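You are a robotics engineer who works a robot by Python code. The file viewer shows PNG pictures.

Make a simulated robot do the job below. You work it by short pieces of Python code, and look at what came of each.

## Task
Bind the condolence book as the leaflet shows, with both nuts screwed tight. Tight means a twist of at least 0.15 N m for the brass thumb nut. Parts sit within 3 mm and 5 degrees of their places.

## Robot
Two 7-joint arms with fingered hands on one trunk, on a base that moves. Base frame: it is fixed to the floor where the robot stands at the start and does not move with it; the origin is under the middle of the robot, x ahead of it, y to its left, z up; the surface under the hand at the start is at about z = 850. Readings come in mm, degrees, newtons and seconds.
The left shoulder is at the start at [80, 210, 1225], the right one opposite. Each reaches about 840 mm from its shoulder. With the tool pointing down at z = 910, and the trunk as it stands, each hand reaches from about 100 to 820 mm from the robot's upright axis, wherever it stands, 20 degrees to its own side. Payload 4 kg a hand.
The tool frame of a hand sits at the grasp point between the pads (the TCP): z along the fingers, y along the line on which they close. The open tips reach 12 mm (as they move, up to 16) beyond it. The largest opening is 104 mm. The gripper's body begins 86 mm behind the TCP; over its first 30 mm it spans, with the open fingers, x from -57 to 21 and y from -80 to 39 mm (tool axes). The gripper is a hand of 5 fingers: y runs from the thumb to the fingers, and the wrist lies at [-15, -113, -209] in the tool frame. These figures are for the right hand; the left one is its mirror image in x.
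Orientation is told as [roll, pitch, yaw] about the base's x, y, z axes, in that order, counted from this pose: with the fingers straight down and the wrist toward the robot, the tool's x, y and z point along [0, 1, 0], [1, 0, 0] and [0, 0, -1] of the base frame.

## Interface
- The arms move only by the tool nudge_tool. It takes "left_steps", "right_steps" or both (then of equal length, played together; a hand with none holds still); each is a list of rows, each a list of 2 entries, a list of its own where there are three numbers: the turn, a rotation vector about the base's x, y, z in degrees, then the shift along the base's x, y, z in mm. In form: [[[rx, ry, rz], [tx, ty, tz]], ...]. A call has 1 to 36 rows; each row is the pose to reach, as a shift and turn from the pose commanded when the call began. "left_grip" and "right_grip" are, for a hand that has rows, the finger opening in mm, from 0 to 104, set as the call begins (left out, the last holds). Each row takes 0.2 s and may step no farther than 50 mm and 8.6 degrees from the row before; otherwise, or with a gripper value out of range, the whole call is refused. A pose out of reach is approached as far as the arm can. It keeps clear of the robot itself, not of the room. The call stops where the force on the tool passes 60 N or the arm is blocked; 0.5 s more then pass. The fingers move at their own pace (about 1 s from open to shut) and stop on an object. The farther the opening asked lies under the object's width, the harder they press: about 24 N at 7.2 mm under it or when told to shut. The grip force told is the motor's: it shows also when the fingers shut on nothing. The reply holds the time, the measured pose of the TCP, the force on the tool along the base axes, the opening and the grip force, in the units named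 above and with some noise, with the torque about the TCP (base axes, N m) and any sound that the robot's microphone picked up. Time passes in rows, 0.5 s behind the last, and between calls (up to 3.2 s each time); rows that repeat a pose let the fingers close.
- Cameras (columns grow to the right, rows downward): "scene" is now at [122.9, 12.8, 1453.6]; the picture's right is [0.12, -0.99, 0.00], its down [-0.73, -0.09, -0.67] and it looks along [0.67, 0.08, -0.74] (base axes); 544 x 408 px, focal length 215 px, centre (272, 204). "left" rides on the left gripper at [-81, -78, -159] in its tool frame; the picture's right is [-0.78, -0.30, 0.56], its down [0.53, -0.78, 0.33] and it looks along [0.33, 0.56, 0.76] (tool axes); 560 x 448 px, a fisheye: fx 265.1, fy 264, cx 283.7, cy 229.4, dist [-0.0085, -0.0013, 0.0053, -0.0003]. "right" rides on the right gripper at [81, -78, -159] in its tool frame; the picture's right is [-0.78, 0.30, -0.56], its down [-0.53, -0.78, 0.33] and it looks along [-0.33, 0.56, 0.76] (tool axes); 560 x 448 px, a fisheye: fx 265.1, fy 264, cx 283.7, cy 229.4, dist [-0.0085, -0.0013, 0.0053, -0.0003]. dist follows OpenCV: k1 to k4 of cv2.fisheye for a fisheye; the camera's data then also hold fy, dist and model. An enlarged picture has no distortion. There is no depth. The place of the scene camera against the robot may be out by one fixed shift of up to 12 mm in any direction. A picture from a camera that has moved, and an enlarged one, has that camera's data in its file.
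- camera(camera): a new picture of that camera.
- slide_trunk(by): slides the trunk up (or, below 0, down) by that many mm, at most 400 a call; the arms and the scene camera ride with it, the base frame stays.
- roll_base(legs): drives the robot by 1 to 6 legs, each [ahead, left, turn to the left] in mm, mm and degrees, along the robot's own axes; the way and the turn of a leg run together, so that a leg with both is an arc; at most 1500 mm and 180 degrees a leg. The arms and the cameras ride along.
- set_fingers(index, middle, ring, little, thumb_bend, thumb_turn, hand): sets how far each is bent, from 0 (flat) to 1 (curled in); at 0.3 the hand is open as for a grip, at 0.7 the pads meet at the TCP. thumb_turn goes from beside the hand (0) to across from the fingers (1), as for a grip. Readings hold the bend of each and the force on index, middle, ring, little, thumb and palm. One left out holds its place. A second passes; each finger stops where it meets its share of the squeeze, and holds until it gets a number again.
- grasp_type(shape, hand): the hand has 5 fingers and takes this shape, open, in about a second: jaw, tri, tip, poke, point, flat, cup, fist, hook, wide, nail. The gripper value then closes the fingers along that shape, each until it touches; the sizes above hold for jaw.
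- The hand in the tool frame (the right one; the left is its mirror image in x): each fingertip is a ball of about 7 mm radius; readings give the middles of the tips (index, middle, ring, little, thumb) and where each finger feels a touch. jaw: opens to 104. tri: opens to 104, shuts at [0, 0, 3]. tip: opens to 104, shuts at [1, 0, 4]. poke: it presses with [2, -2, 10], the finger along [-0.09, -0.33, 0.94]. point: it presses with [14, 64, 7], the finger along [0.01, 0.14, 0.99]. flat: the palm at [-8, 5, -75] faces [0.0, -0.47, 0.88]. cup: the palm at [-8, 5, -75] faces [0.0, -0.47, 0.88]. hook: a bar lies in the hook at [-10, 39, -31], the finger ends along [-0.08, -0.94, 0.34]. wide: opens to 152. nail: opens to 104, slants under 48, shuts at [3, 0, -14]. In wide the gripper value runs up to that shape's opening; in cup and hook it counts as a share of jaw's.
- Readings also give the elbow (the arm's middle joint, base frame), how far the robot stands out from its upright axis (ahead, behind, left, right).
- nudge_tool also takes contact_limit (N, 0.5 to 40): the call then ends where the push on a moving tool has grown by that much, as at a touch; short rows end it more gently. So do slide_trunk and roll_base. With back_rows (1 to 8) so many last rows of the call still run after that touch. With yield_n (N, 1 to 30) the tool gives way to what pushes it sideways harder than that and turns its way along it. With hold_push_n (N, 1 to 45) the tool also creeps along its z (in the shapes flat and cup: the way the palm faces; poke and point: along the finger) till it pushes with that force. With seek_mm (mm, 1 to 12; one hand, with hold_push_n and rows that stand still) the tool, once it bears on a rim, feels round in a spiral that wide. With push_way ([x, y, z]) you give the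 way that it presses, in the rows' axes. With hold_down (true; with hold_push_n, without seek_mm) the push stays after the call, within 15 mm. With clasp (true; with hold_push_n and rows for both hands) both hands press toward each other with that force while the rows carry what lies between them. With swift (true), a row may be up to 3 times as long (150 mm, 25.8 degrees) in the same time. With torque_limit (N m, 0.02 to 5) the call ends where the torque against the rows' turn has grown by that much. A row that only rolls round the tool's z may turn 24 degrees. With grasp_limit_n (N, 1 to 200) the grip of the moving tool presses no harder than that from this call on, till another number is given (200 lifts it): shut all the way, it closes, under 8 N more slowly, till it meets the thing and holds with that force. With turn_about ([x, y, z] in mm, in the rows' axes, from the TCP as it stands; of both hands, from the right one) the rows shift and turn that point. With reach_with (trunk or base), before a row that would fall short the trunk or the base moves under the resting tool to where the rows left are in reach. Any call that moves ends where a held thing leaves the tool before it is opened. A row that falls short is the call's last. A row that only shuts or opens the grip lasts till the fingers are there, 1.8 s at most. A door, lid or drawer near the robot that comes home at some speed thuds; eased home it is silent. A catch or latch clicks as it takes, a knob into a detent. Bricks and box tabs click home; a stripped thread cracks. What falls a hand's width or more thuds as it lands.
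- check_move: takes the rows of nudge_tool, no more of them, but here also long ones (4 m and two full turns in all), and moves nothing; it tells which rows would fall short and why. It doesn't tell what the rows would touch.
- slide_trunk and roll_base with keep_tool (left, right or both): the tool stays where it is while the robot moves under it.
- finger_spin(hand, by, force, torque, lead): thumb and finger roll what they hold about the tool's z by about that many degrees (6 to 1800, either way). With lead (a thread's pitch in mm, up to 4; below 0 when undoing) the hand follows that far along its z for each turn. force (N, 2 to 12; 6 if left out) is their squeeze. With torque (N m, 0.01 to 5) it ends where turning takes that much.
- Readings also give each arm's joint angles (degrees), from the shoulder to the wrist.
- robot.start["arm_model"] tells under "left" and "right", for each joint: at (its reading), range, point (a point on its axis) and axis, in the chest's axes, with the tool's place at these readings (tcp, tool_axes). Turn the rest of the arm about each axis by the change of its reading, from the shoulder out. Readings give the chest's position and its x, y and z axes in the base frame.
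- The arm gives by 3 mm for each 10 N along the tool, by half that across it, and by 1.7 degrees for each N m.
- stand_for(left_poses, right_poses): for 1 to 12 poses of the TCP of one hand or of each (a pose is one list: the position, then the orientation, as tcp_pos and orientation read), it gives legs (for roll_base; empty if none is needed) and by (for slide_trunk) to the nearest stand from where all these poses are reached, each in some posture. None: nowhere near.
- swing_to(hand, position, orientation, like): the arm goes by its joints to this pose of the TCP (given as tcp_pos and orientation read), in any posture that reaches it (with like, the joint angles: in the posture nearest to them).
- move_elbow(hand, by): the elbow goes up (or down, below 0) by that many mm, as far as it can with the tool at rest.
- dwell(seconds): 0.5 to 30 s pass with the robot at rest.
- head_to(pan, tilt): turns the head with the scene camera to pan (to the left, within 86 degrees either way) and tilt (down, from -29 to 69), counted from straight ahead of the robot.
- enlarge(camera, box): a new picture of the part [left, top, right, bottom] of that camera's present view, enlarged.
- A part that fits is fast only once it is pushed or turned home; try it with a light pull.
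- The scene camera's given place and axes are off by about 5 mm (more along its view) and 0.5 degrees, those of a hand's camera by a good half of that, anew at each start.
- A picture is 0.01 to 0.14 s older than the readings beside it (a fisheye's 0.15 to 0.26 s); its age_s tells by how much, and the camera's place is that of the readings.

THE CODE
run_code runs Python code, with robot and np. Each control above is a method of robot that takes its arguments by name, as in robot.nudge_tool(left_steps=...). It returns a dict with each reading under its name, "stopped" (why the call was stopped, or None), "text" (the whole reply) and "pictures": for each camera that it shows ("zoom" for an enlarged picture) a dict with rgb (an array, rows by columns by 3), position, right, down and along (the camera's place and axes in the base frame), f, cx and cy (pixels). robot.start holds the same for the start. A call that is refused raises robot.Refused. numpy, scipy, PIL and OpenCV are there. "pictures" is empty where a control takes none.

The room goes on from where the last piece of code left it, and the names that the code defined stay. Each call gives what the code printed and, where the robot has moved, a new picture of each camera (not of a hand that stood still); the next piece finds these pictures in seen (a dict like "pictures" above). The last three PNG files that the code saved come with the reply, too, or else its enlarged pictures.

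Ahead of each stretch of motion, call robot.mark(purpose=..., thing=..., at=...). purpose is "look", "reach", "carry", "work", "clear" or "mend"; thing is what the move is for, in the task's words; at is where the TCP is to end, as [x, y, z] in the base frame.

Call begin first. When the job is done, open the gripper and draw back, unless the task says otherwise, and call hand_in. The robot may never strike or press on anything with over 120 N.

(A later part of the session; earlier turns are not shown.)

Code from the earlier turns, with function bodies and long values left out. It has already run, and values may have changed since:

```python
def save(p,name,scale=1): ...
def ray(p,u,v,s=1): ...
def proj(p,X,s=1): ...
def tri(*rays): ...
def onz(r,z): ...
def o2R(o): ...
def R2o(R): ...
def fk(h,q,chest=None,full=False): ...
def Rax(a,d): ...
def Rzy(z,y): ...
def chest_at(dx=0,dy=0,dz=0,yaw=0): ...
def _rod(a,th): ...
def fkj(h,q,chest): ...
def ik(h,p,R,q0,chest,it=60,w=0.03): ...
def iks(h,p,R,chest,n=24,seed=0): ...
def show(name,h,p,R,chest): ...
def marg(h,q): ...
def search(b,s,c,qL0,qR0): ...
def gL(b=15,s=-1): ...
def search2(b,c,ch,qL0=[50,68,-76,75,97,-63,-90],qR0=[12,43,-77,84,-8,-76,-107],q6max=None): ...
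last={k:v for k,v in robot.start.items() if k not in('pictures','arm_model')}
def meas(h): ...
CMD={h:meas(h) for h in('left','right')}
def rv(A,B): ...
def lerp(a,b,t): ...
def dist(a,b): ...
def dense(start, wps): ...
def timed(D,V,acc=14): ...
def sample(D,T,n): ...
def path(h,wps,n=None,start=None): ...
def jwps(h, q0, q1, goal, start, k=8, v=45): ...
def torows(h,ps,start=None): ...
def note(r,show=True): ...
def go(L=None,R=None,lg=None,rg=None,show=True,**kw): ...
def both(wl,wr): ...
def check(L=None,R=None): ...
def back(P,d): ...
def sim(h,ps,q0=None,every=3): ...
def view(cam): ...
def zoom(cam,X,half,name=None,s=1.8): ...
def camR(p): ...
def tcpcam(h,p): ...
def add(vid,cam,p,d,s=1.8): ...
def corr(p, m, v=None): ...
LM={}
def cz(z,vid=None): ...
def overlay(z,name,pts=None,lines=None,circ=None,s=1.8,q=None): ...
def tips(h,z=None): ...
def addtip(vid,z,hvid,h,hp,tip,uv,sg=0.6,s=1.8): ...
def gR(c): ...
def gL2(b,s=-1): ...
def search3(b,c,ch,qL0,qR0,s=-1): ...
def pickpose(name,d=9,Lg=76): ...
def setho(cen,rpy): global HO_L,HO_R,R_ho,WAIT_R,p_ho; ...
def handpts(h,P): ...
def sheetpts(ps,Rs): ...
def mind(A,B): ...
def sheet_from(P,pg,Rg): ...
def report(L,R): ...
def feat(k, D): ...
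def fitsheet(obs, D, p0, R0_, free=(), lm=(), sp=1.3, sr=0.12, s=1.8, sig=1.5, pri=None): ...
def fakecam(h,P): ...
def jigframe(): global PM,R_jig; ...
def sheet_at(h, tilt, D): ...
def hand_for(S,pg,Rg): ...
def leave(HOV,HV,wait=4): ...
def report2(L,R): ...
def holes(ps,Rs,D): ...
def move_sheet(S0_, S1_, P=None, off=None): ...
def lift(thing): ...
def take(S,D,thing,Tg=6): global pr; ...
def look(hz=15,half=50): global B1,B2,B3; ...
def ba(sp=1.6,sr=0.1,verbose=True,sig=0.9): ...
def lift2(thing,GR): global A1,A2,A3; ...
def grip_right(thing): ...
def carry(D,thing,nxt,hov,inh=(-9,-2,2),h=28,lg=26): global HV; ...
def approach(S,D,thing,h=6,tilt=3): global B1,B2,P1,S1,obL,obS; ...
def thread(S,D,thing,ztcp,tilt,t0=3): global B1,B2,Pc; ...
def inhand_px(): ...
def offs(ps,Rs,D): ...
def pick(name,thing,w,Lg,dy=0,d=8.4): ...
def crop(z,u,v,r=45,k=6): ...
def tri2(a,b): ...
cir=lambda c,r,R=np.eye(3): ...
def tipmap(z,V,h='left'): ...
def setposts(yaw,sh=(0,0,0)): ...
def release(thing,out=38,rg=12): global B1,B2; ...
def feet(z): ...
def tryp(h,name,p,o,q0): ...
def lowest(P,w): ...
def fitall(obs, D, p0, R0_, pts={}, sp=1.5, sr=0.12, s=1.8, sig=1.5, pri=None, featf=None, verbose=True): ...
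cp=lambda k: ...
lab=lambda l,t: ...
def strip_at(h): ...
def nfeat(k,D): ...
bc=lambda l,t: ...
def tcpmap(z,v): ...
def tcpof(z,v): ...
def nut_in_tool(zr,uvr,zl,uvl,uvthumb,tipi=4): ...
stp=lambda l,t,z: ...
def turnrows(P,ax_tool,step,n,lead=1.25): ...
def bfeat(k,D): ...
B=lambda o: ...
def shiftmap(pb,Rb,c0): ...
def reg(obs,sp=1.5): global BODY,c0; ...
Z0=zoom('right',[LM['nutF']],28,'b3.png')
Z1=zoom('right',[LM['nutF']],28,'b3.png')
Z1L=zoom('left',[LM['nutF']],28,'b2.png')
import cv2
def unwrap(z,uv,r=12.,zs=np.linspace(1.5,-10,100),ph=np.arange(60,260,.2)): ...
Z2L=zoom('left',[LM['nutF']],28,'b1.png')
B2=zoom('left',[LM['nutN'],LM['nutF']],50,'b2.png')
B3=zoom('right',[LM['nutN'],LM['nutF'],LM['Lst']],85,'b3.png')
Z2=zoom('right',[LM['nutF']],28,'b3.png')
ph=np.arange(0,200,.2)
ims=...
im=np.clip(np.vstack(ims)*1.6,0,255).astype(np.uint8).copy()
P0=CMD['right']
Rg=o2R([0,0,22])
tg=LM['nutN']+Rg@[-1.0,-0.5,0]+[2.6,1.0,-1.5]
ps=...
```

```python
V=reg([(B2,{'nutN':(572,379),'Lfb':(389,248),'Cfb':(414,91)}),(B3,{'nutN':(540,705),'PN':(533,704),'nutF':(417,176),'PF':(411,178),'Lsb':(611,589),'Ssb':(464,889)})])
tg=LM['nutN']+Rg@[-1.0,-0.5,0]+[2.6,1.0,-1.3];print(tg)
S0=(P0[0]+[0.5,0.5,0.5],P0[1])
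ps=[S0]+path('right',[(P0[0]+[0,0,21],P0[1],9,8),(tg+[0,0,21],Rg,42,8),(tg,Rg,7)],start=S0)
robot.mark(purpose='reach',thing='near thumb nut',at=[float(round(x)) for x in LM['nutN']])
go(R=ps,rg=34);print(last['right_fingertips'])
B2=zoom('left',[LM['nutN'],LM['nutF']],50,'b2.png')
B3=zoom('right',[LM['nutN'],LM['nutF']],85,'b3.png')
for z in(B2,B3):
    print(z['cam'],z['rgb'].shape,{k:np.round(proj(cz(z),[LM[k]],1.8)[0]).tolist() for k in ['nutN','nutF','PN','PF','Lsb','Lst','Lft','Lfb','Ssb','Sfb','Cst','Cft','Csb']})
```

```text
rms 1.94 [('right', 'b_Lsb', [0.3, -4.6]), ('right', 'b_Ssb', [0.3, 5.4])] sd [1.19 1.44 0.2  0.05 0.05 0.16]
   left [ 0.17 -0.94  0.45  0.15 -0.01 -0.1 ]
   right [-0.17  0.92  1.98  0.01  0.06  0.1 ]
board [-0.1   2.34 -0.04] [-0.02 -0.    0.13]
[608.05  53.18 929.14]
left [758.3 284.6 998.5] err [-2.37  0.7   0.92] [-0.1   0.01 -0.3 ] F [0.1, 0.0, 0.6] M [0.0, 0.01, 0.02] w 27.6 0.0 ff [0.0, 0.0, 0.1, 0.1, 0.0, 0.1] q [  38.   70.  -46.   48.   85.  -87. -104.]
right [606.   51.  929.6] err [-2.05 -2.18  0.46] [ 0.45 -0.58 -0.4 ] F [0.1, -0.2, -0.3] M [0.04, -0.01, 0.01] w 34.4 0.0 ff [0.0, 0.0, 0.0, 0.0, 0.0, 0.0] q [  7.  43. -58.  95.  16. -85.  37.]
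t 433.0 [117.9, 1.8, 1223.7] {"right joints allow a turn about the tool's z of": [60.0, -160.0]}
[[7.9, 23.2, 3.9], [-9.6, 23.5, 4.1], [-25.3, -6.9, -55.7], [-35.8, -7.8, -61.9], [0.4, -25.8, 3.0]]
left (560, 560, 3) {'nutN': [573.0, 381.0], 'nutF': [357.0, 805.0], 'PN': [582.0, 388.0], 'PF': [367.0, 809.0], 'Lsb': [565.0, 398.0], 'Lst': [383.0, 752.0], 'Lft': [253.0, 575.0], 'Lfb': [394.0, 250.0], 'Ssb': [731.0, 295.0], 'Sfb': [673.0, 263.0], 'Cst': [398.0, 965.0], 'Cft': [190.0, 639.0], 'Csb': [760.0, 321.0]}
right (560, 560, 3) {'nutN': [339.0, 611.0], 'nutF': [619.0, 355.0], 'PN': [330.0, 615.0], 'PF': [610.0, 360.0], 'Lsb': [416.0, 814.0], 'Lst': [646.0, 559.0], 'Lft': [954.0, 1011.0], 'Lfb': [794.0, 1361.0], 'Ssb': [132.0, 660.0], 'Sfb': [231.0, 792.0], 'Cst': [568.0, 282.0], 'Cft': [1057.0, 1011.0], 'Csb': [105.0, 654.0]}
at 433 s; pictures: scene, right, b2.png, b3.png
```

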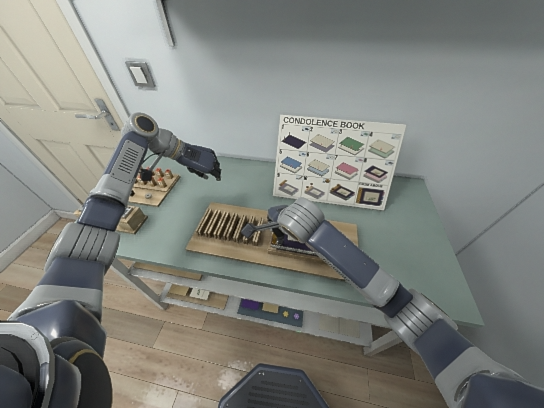

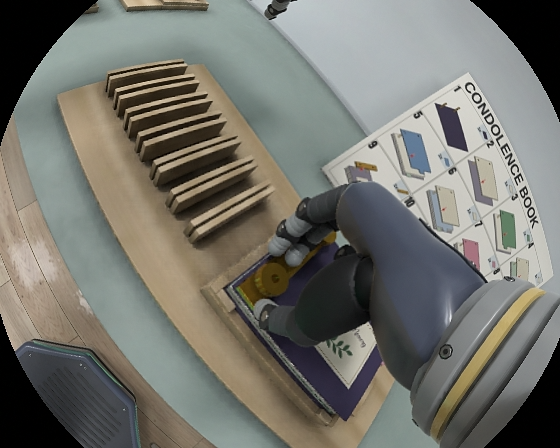

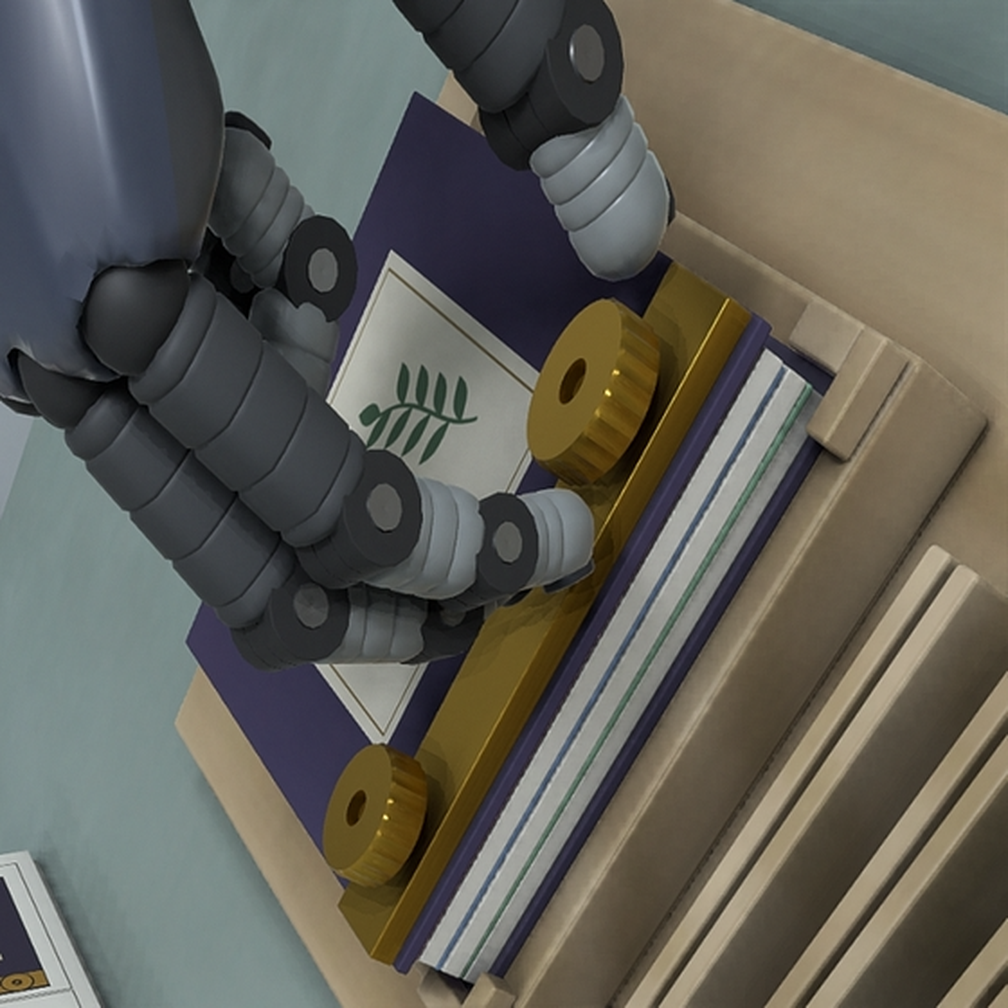

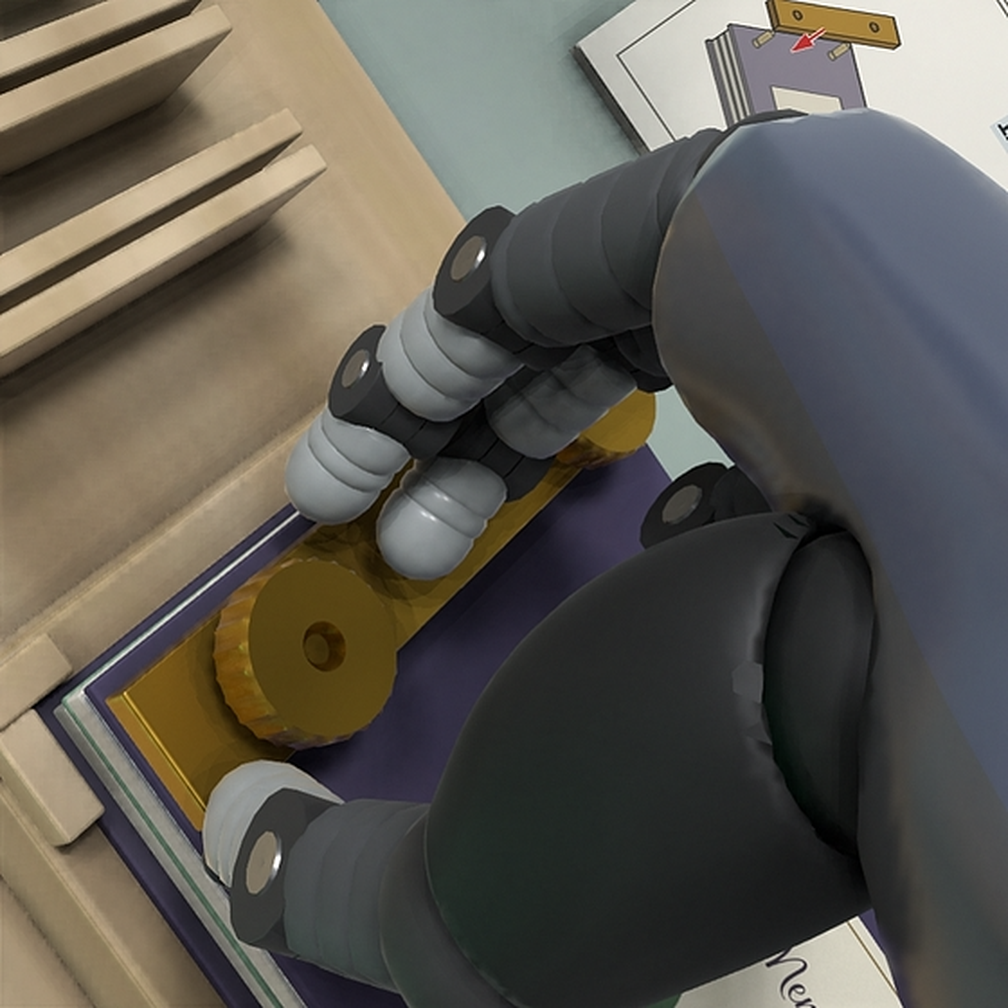

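```python
V=reg([(B2,{'nutN':(573,381),'nutF':(357,806),'Lfb':(389,250),'Cfb':(414,92),'Cft':(186,641),'Lst':(381,747)}),(B3,{'nutN':(324,645),'PN':(316,649),'Ssb':(106,700),'Csb':(84,693)})])
tc,Rt=tcpof(B3,V[1]);print('tcp',tc,'nutN',LM['nutN'],'in tool',(LM['nutN']-tc)@Rt, 'meas',meas('right')[0])
T,q=tipmap(B3,{'right':V[1]},'right');print(np.round((T-LM['nutN'])@Rt,1))
N0=zoom('right',[LM['nutN']],28,'b3.png')
N0L=zoom('left',[LM['nutN']],28,'b2.png')
F3L=zoom('left',[LM['nutF']],28,'b1.png')
```

```text
rms 1.78 [('left', 'b_Lst', [0.5, 5.2]), ('right', 'b_Ssb', [4.0, -1.3])] sd [1.83 1.29 0.2  0.05 0.05 0.17]
   left [-2.87 -1.02  0.47  0.18  0.03 -0.04]
   right [ 2.92  1.01 -1.79  0.09 -0.04 -0.04]
board [-3.33  0.23  0.02] [-0.03  0.01  0.24]
tcp [607.52  50.82 926.  ] nutN [602.19  53.37 930.44] in tool [ 4.33 -3.97 -4.48] meas [606.   51.  929.6]
[[  3.6  27.2   8.3]
 [-13.9  27.5   8.5]
 [-29.7  -3.  -51.2]
 [-40.2  -3.9 -57.4]
 [ -3.9 -21.8   7.5]]
at 433 s; pictures: b3.png, b2.png, b1.png
```

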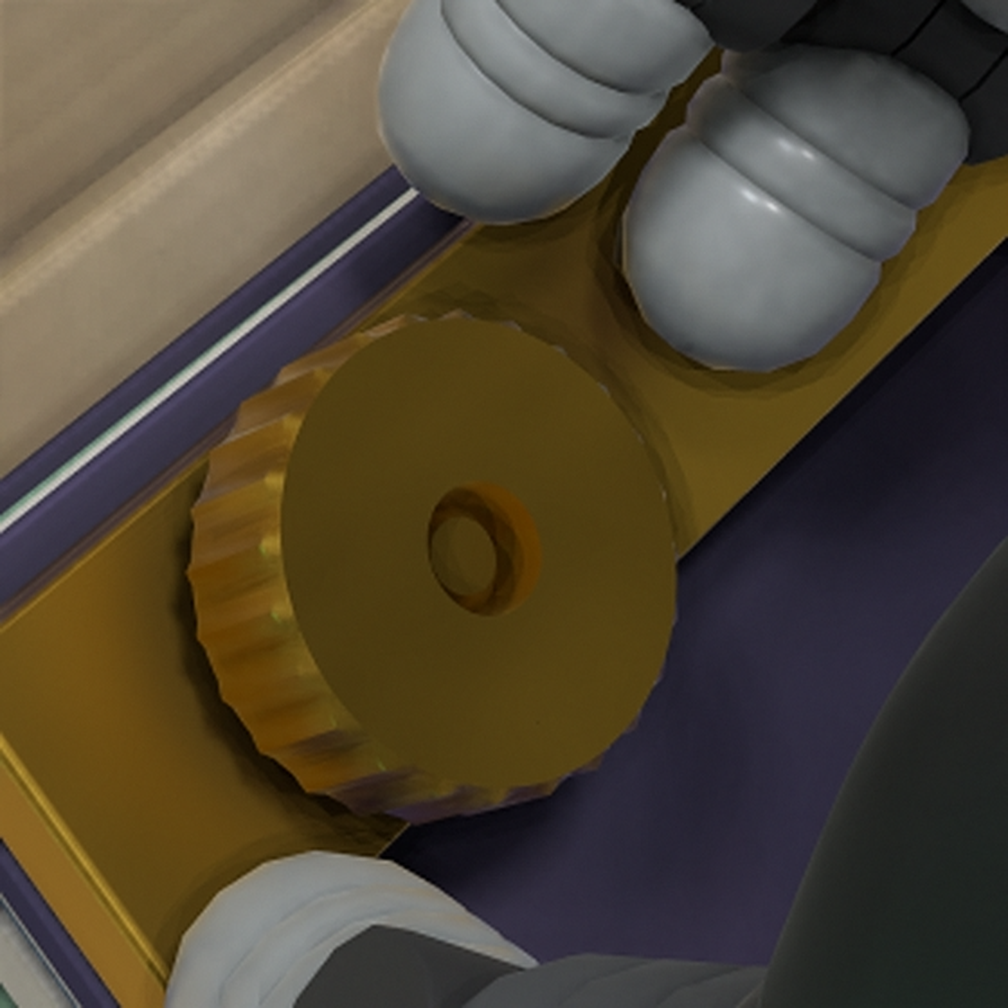

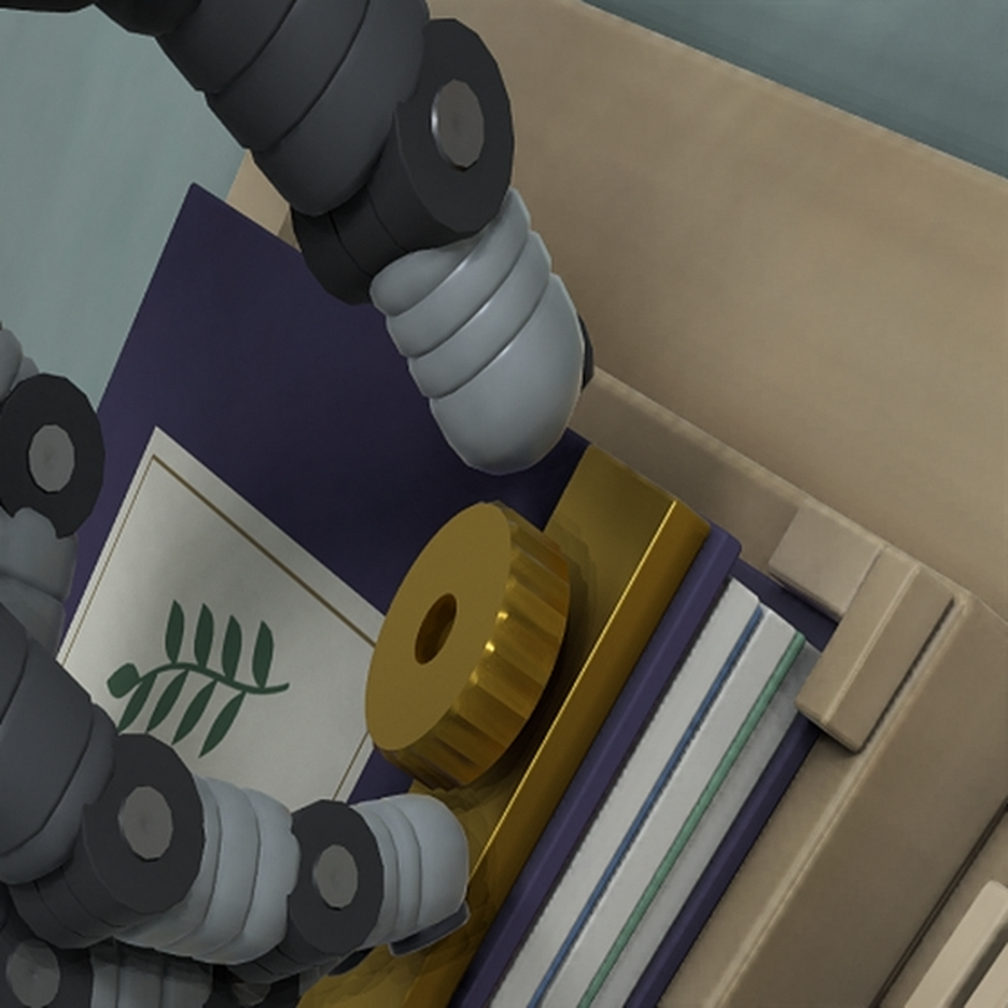

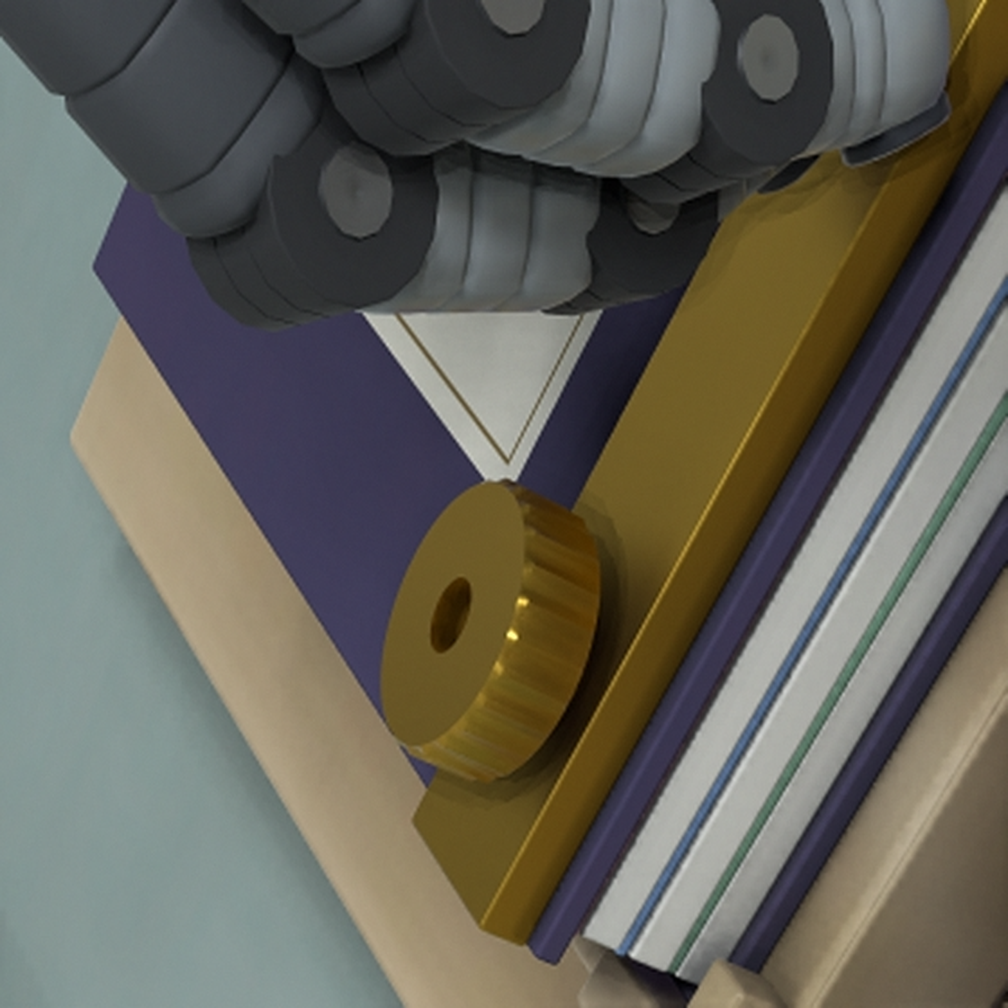

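```python
def nut_tool(z,uv,zt):
    q=cz(z);p,R=tcpcam('right',z);o,d=ray(q,*uv,1.8)
    T,_=tipmap(z,{'right':np.zeros(6)},'right');tc=(T-np.array(last['right_fingertips'])@R.T).mean(0)
    o=(o-tc)@R;d=d@R;return o+d*(zt-o[2])/d[2]
print('far, gripped at 420 s',nut_tool(Z0,(448,526),-0.6))
print('far, after stroke 1 ',nut_tool(Z1,(470,512),-0.3))
print('far, after stroke 2 ',nut_tool(Z2,(474,507),0))
for zt in(-1,0,1):print('near now',nut_tool(N0,(485,549),zt))
for k in LM: LM[k][:2]+=[3.3,-0.2]
jigframe()
```

```text
far, gripped at 420 s [-0.22 -0.23 -0.6 ]
far, after stroke 1  [-2.35  0.88 -0.3 ]
far, after stroke 2  [-3.65  1.08  0.  ]
near now [ 2.48 -2.32 -1.  ]
near now [ 1.98 -1.85  0.  ]
near now [ 1.49 -1.38  1.  ]
at 433 s; pictures: none, as the robot has not moved
```

```python
P0=CMD['right'];tg=(P0[0]+P0[1]@[1.1,-1.9,0.5],P0[1])
robot.mark(purpose='work',thing='near thumb nut',at=[float(round(x)) for x in meas('right')[0]+tg[0]-P0[0]])
go(R=[tg]*3,rg=10.5);print(last['right_fingertips'],last['right_touch'],last.get('right_mean force'))
N1=zoom('right',[LM['nutN']],28,'b3.png')
N1L=zoom('left',[LM['nutN']],28,'b2.png')
```

```text
left [758.4 284.6 998.6] err [-2.27  0.7   1.02] [-0.1   0.01 -0.3 ] F [-0.4, -0.2, -0.1] M [0.03, 0.0, 0.02] w 27.6 0.0 ff [0.1, 0.0, 0.0, 0.1, 0.1, 0.0] q [  38.   70.  -46.   48.   85.  -87. -104.]
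right [602.8  50.8 929.2] err [-3.08 -2.69  0.56] [ 0.41 -0.48 -0.4 ] F [0.5, -0.1, 1.3] M [0.02, 0.02, 0.03] w 22.7 12.7 ff [3.9, 3.8, 0.1, 0.1, 8.8, 0.0] q [  7.  43. -58.  95.  16. -85.  37.]
t 434.1 [118.0, 1.8, 1223.7] {'left_mean force': [0.19, -0.2, 0.0], 'right_mean force': [-0.13, 0.03, 0.41], 'right_touch': [[5.7, 13.3, 4.2], [-6.3, 12.2, 3.2], None, None, [1.1, -10.8, 2.7]], "right joints allow a turn about the tool's z of": [60.0, -160.0]}
[[9.4, 16.6, 3.0], [-9.4, 17.4, 2.8], [-26.0, -6.7, -60.0], [-36.8, -6.9, -65.7], [-0.1, -16.0, 1.3]] [[5.7, 13.3, 4.2], [-6.3, 12.2, 3.2], None, None, [1.1, -10.8, 2.7]] [-0.13, 0.03, 0.41]
at 434 s; pictures: scene, right, b3.png, b2.png
```

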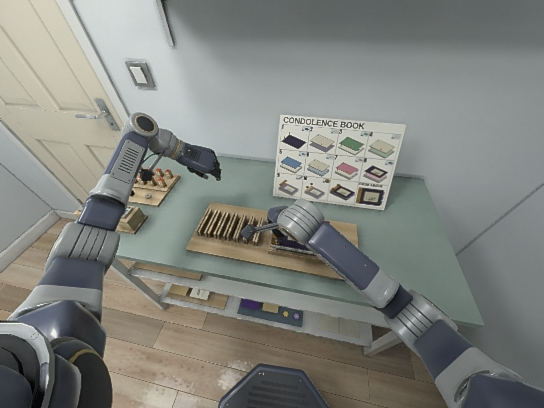

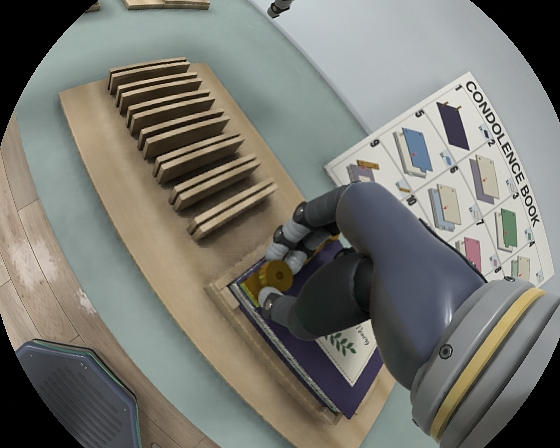

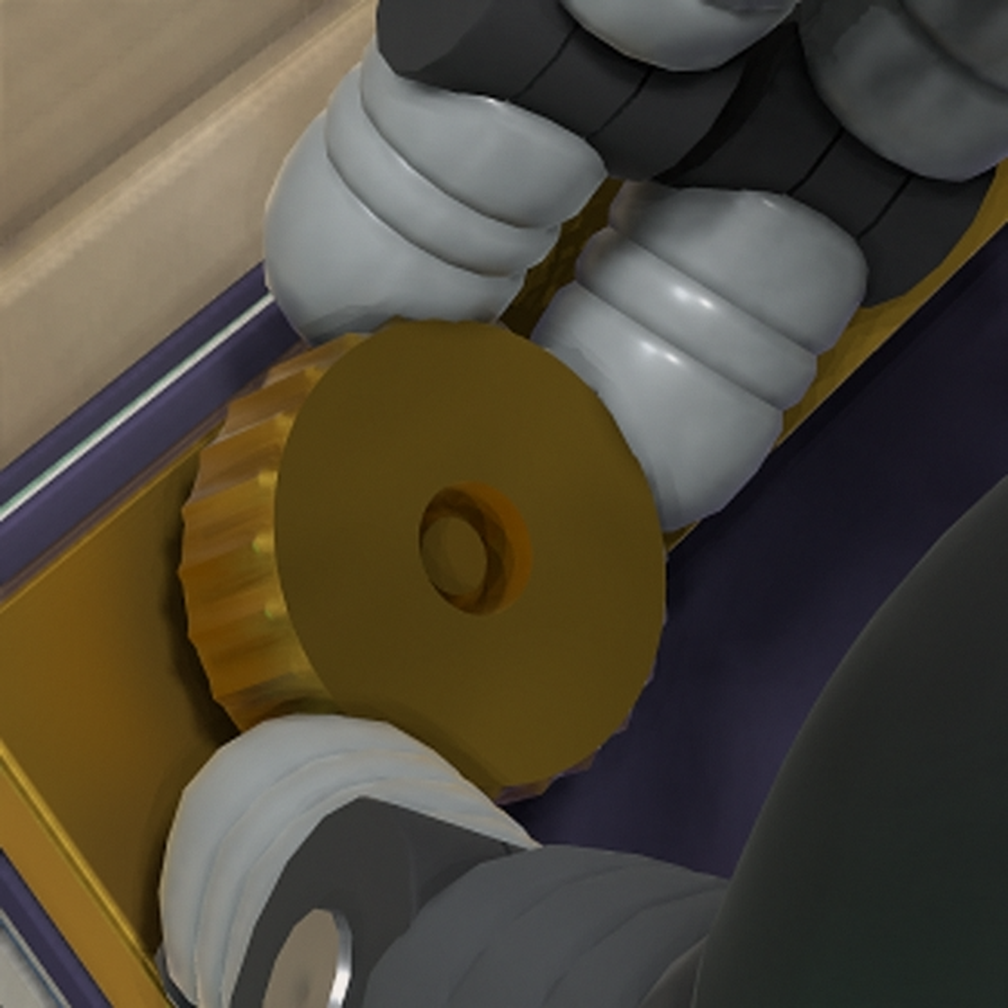

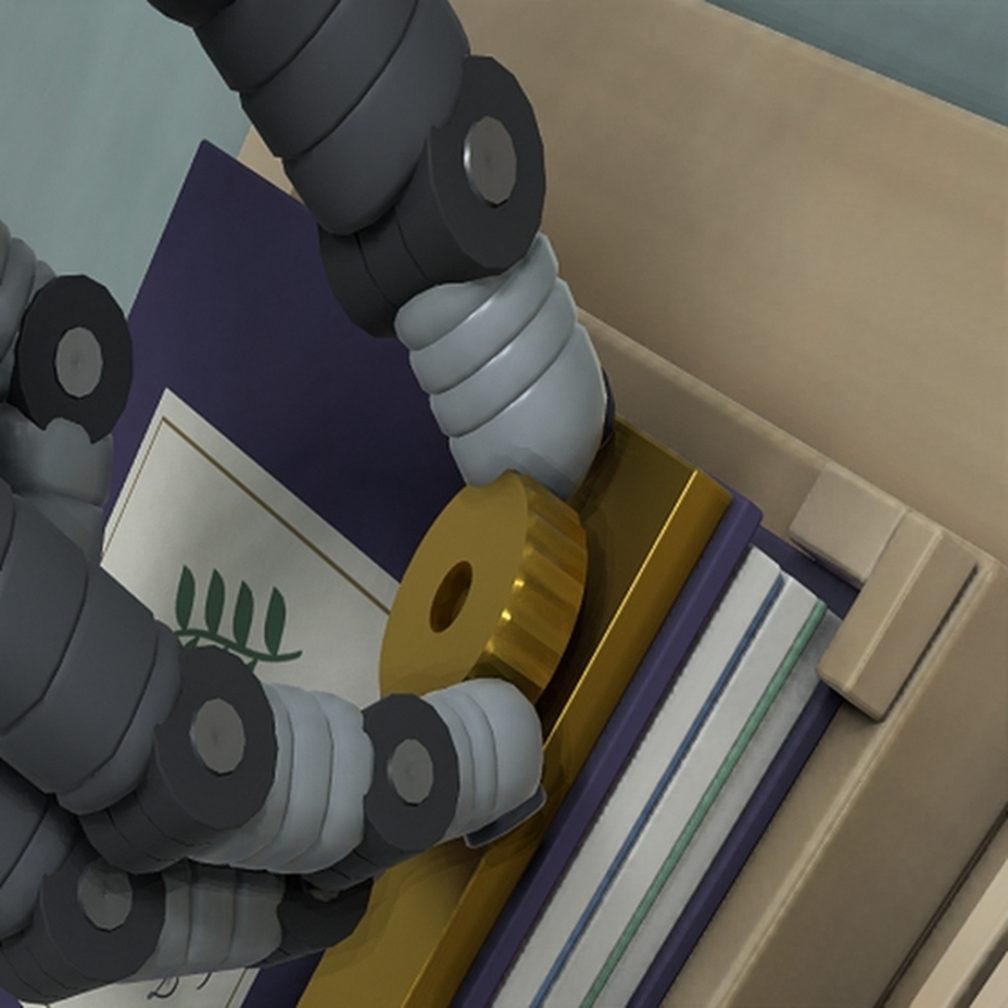

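```python
print(nut_tool(N1,(476,547),-0.7))
rows=turnrows(CMD['right'],np.array([0.3,0.9,0]),2.5,12,lead=0.3)
rows=[(p+np.array([-0.03,-0.02,0])*2.5*(k+1),R) for k,(p,R) in enumerate(rows)]
r=go(R=rows,torque_limit=0.2);print(last['right_orientation'],last['right_fingertips'],last['right_touch'])
rN=r
N2=zoom('right',[LM['nutN']],28,'b3.png')
N2L=zoom('left',[LM['nutN']],28,'b2.png')
ff=r['right_finger forces']
if r.get('stopped') and 'torque' in r['stopped'] and ff[4]>5 and abs(r['right_touch'][4][0])<6:
    robot.mark(purpose='clear',thing='near thumb nut',at=[float(round(x)) for x in meas('right')[0]+[0,0,20]])
    P0=CMD['right']
    go(R=[(P0[0]+[0,0,z],P0[1]) for z in(0.5,5,14,20)],rg=34)
    N3L=zoom('left',[LM['nutN']],28,'b1.png')
```

```text
[-0.13  1.81 -0.7 ]
STOPPED stopped in row 12 (right hand): the torque grew by the amount asked; the commanded pose is now the measured one
left [758.3 284.5 998.7] err [-2.37  0.6   1.12] [-0.01 -0.1  -0.2 ] F [-0.5, -0.3, 0.4] M [0.02, 0.0, -0.01] w 27.6 0.0 ff [0.1, 0.1, 0.1, 0.0, 0.1, 0.0] q [  38.   70.  -46.   48.   85.  -87. -104.]
right [601.6  51.2 929.4] err [-3.17 -2.14  0.78] [ 0.3  -0.75  0.6 ] F [-0.1, 1.2, 0.0] M [0.0, 0.0, 0.19] w 16.9 20.8 ff [11.7, 9.7, 0.0, 0.0, 18.4, 0.0] q [  -6.   44.  -54.   90.    1. -101.   65.]
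t 438.6 [118.0, 2.3, 1223.6] {'right_touch': [[6.8, 12.2, 3.8], [-6.6, 11.1, 3.0], None, None, [1.4, -9.5, 1.7]], "right joints allow a turn about the tool's z of": [30.0, -190.0], 'stopped in row 12 (right hand)': 'the torque grew by the amount asked; the commanded pose is now the measured one'}
[0.4, -0.7, -7.4] [[9.4, 15.8, 3.6], [-8.7, 16.7, 2.1], [-25.0, -4.1, -64.4], [-36.9, -6.4, -70.7], [0.3, -14.9, 2.0]] [[6.8, 12.2, 3.8], [-6.6, 11.1, 3.0], None, None, [1.4, -9.5, 1.7]]
left [758.4 284.6 998.6] err [-2.27  0.7   1.02] [-0.1   0.01 -0.4 ] F [0.1, 0.4, -1.0] M [0.01, -0.03, 0.02] w 27.6 0.1 ff [0.0, 0.0, 0.0, 0.0, 0.0, 0.0] q [  38.   70.  -46.   48.   85.  -87. -104.]
right [602.8  50.7 950.1] err [ 1.2 -0.5  0.7] [-0.1   0.01 -0.5 ] F [-0.2, 0.2, 0.7] M [0.01, -0.02, 0.0] w 35.4 0.1 ff [0.0, 0.0, 0.0, 0.1, 0.0, 0.0] q [  -7.   47.  -53.   91.    2. -104.   64.]
t 440.7 [118.0, 2.0, 1223.7] {"right joints allow a turn about the tool's z of": [20.0, -190.0]}
at 441 s; pictures: scene, right, b3.png, b2.png, b1.png
```

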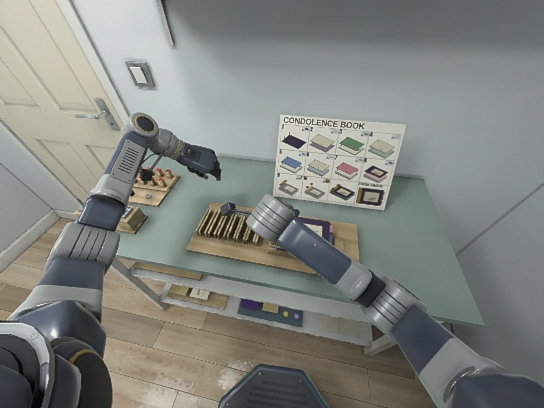

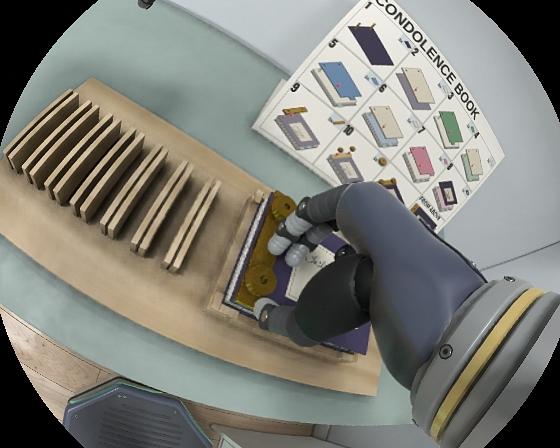

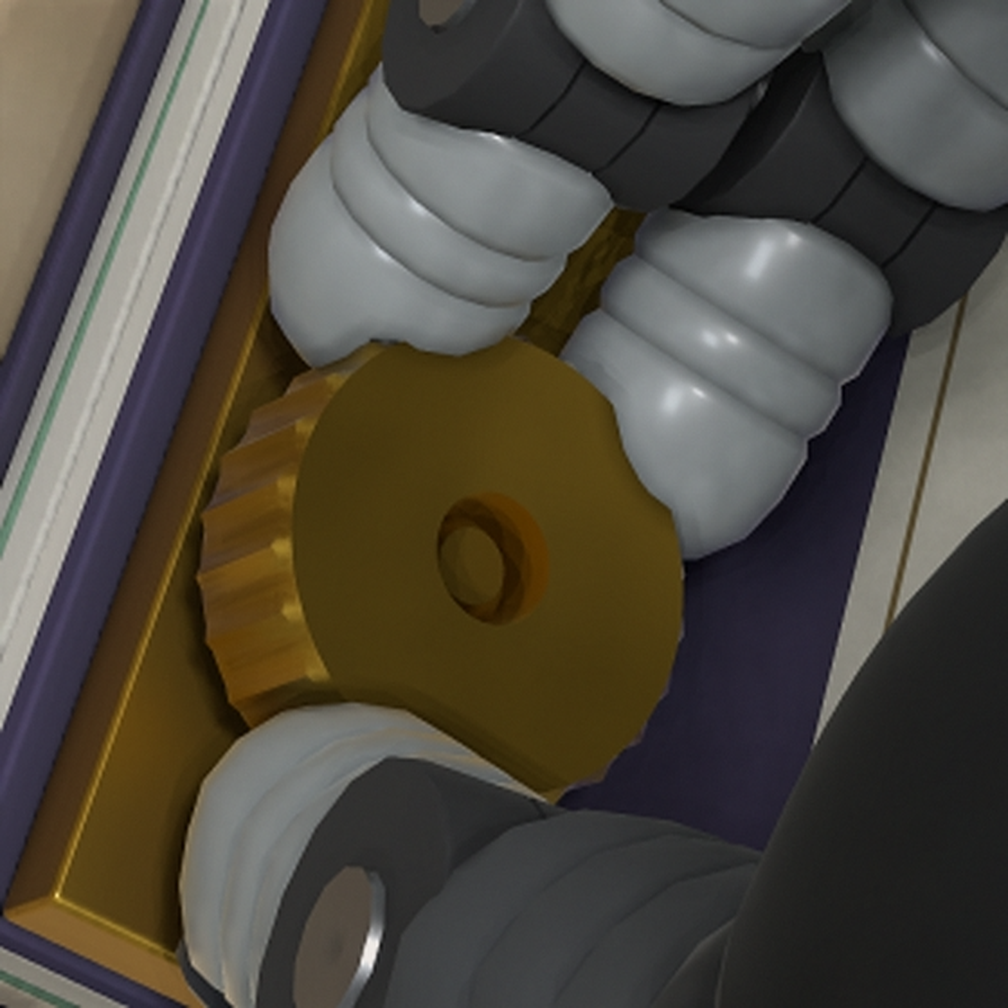

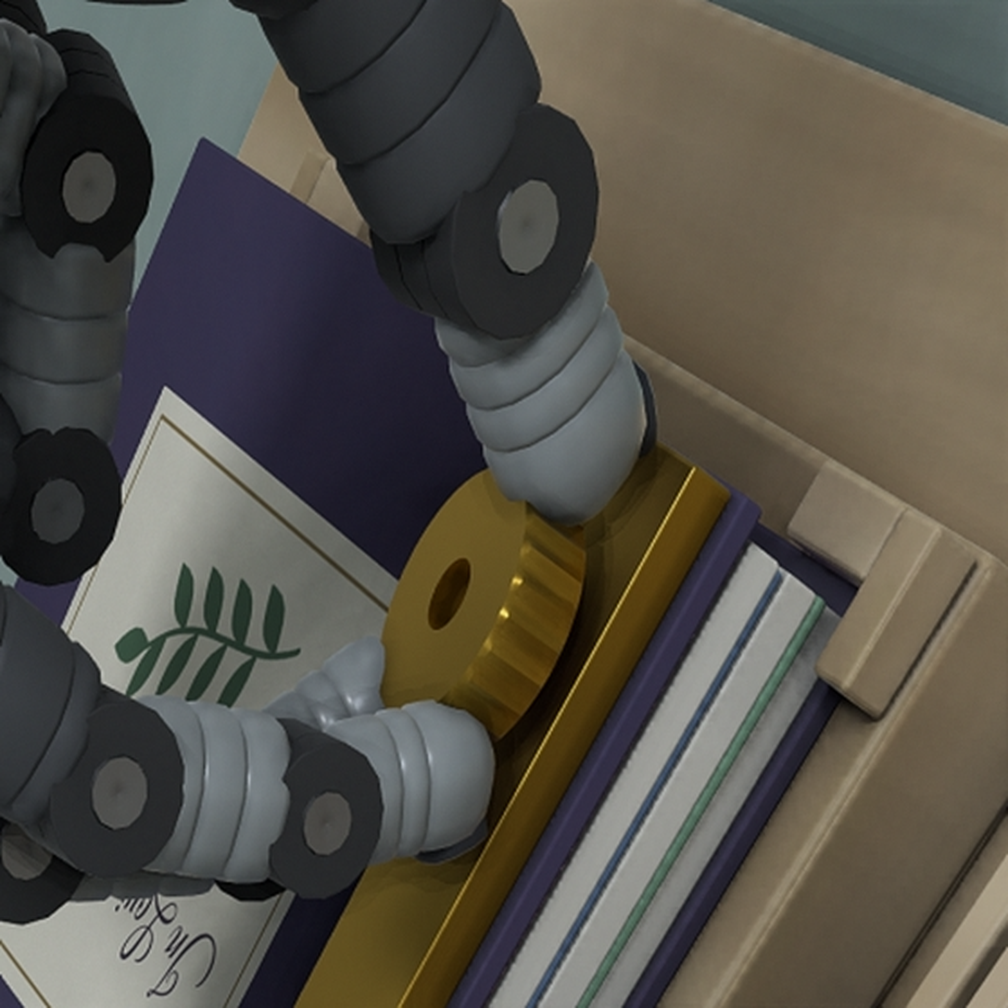

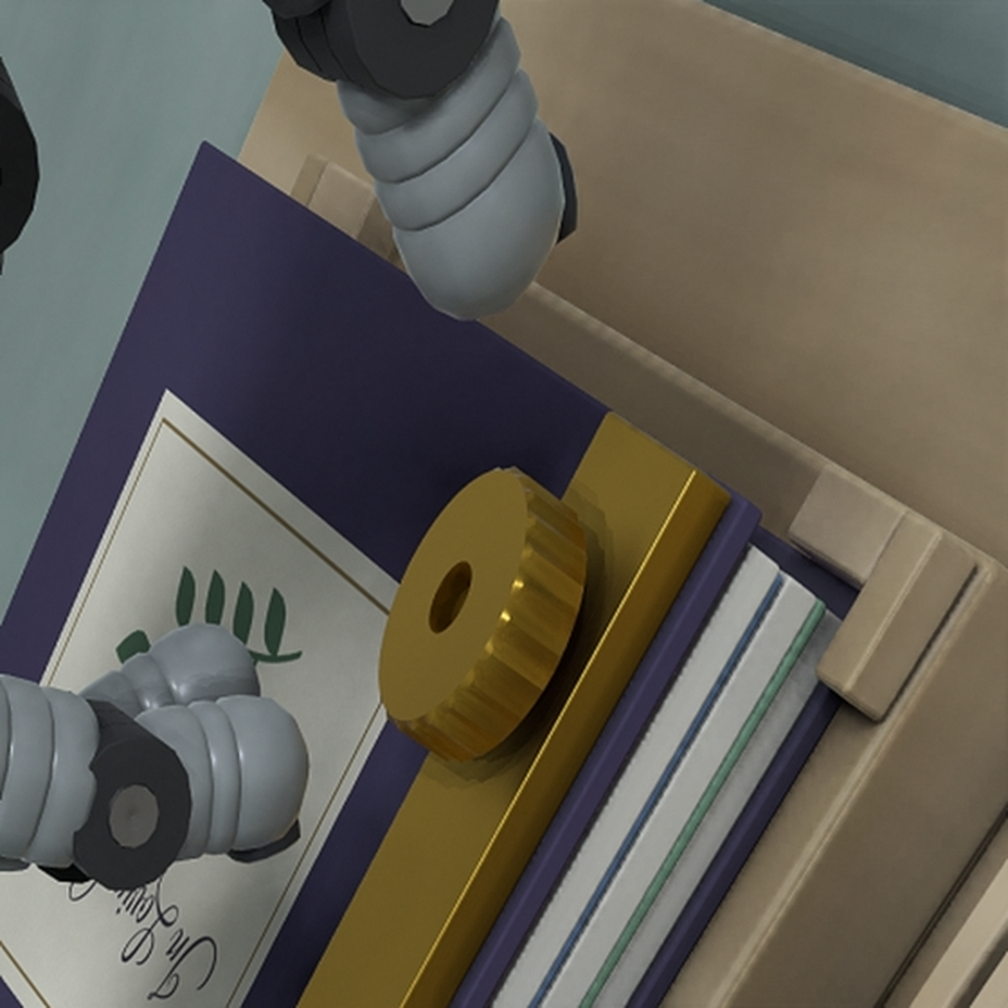

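```python
CMD['right']=meas('right');P0=CMD['right'];Rg=o2R([0.3,-0.2,22]);tg=np.array([679.7,44.5,929.5])
ps=path('right',[(tg+[0,0,20],Rg,40,8),(tg,Rg,7)])
robot.mark(purpose='reach',thing='far thumb nut',at=[680,45,930])
go(R=ps);print(last['right_fingertips'])
F0=zoom('right',[LM['nutF']],28,'b3.png')
F0L=zoom('left',[LM['nutF']],28,'b2.png')
```

```text
left [758.4 284.6 998.6] err [-2.27  0.7   1.02] [-0.02 -0.2  -0.3 ] F [0.0, 0.2, -0.7] M [0.0, 0.01, -0.01] w 27.6 0.0 ff [0.1, 0.0, 0.0, 0.0, 0.0, 0.0] q [  38.   70.  -46.   48.   85.  -87. -104.]
right [680.7  44.4 929.1] err [ 1.  -0.1 -0.4] [0.33 0.24 0.3 ] F [0.0, -0.1, -0.7] M [0.02, -0.02, -0.02] w 35.4 0.0 ff [0.0, 0.0, 0.0, 0.0, 0.0, 0.1] q [  3.  50. -51.  79.  22. -77.  28.]
t 442.7 [118.3, 1.8, 1223.3] {"right joints allow a turn about the tool's z of": [110.0, -100.0]}
[[8.3, 23.9, 4.3], [-9.3, 23.8, 3.9], [-25.2, -6.1, -56.3], [-36.8, -8.8, -60.6], [0.1, -25.6, 3.2]]
at 443 s; pictures: scene, right, b3.png, b2.png
```

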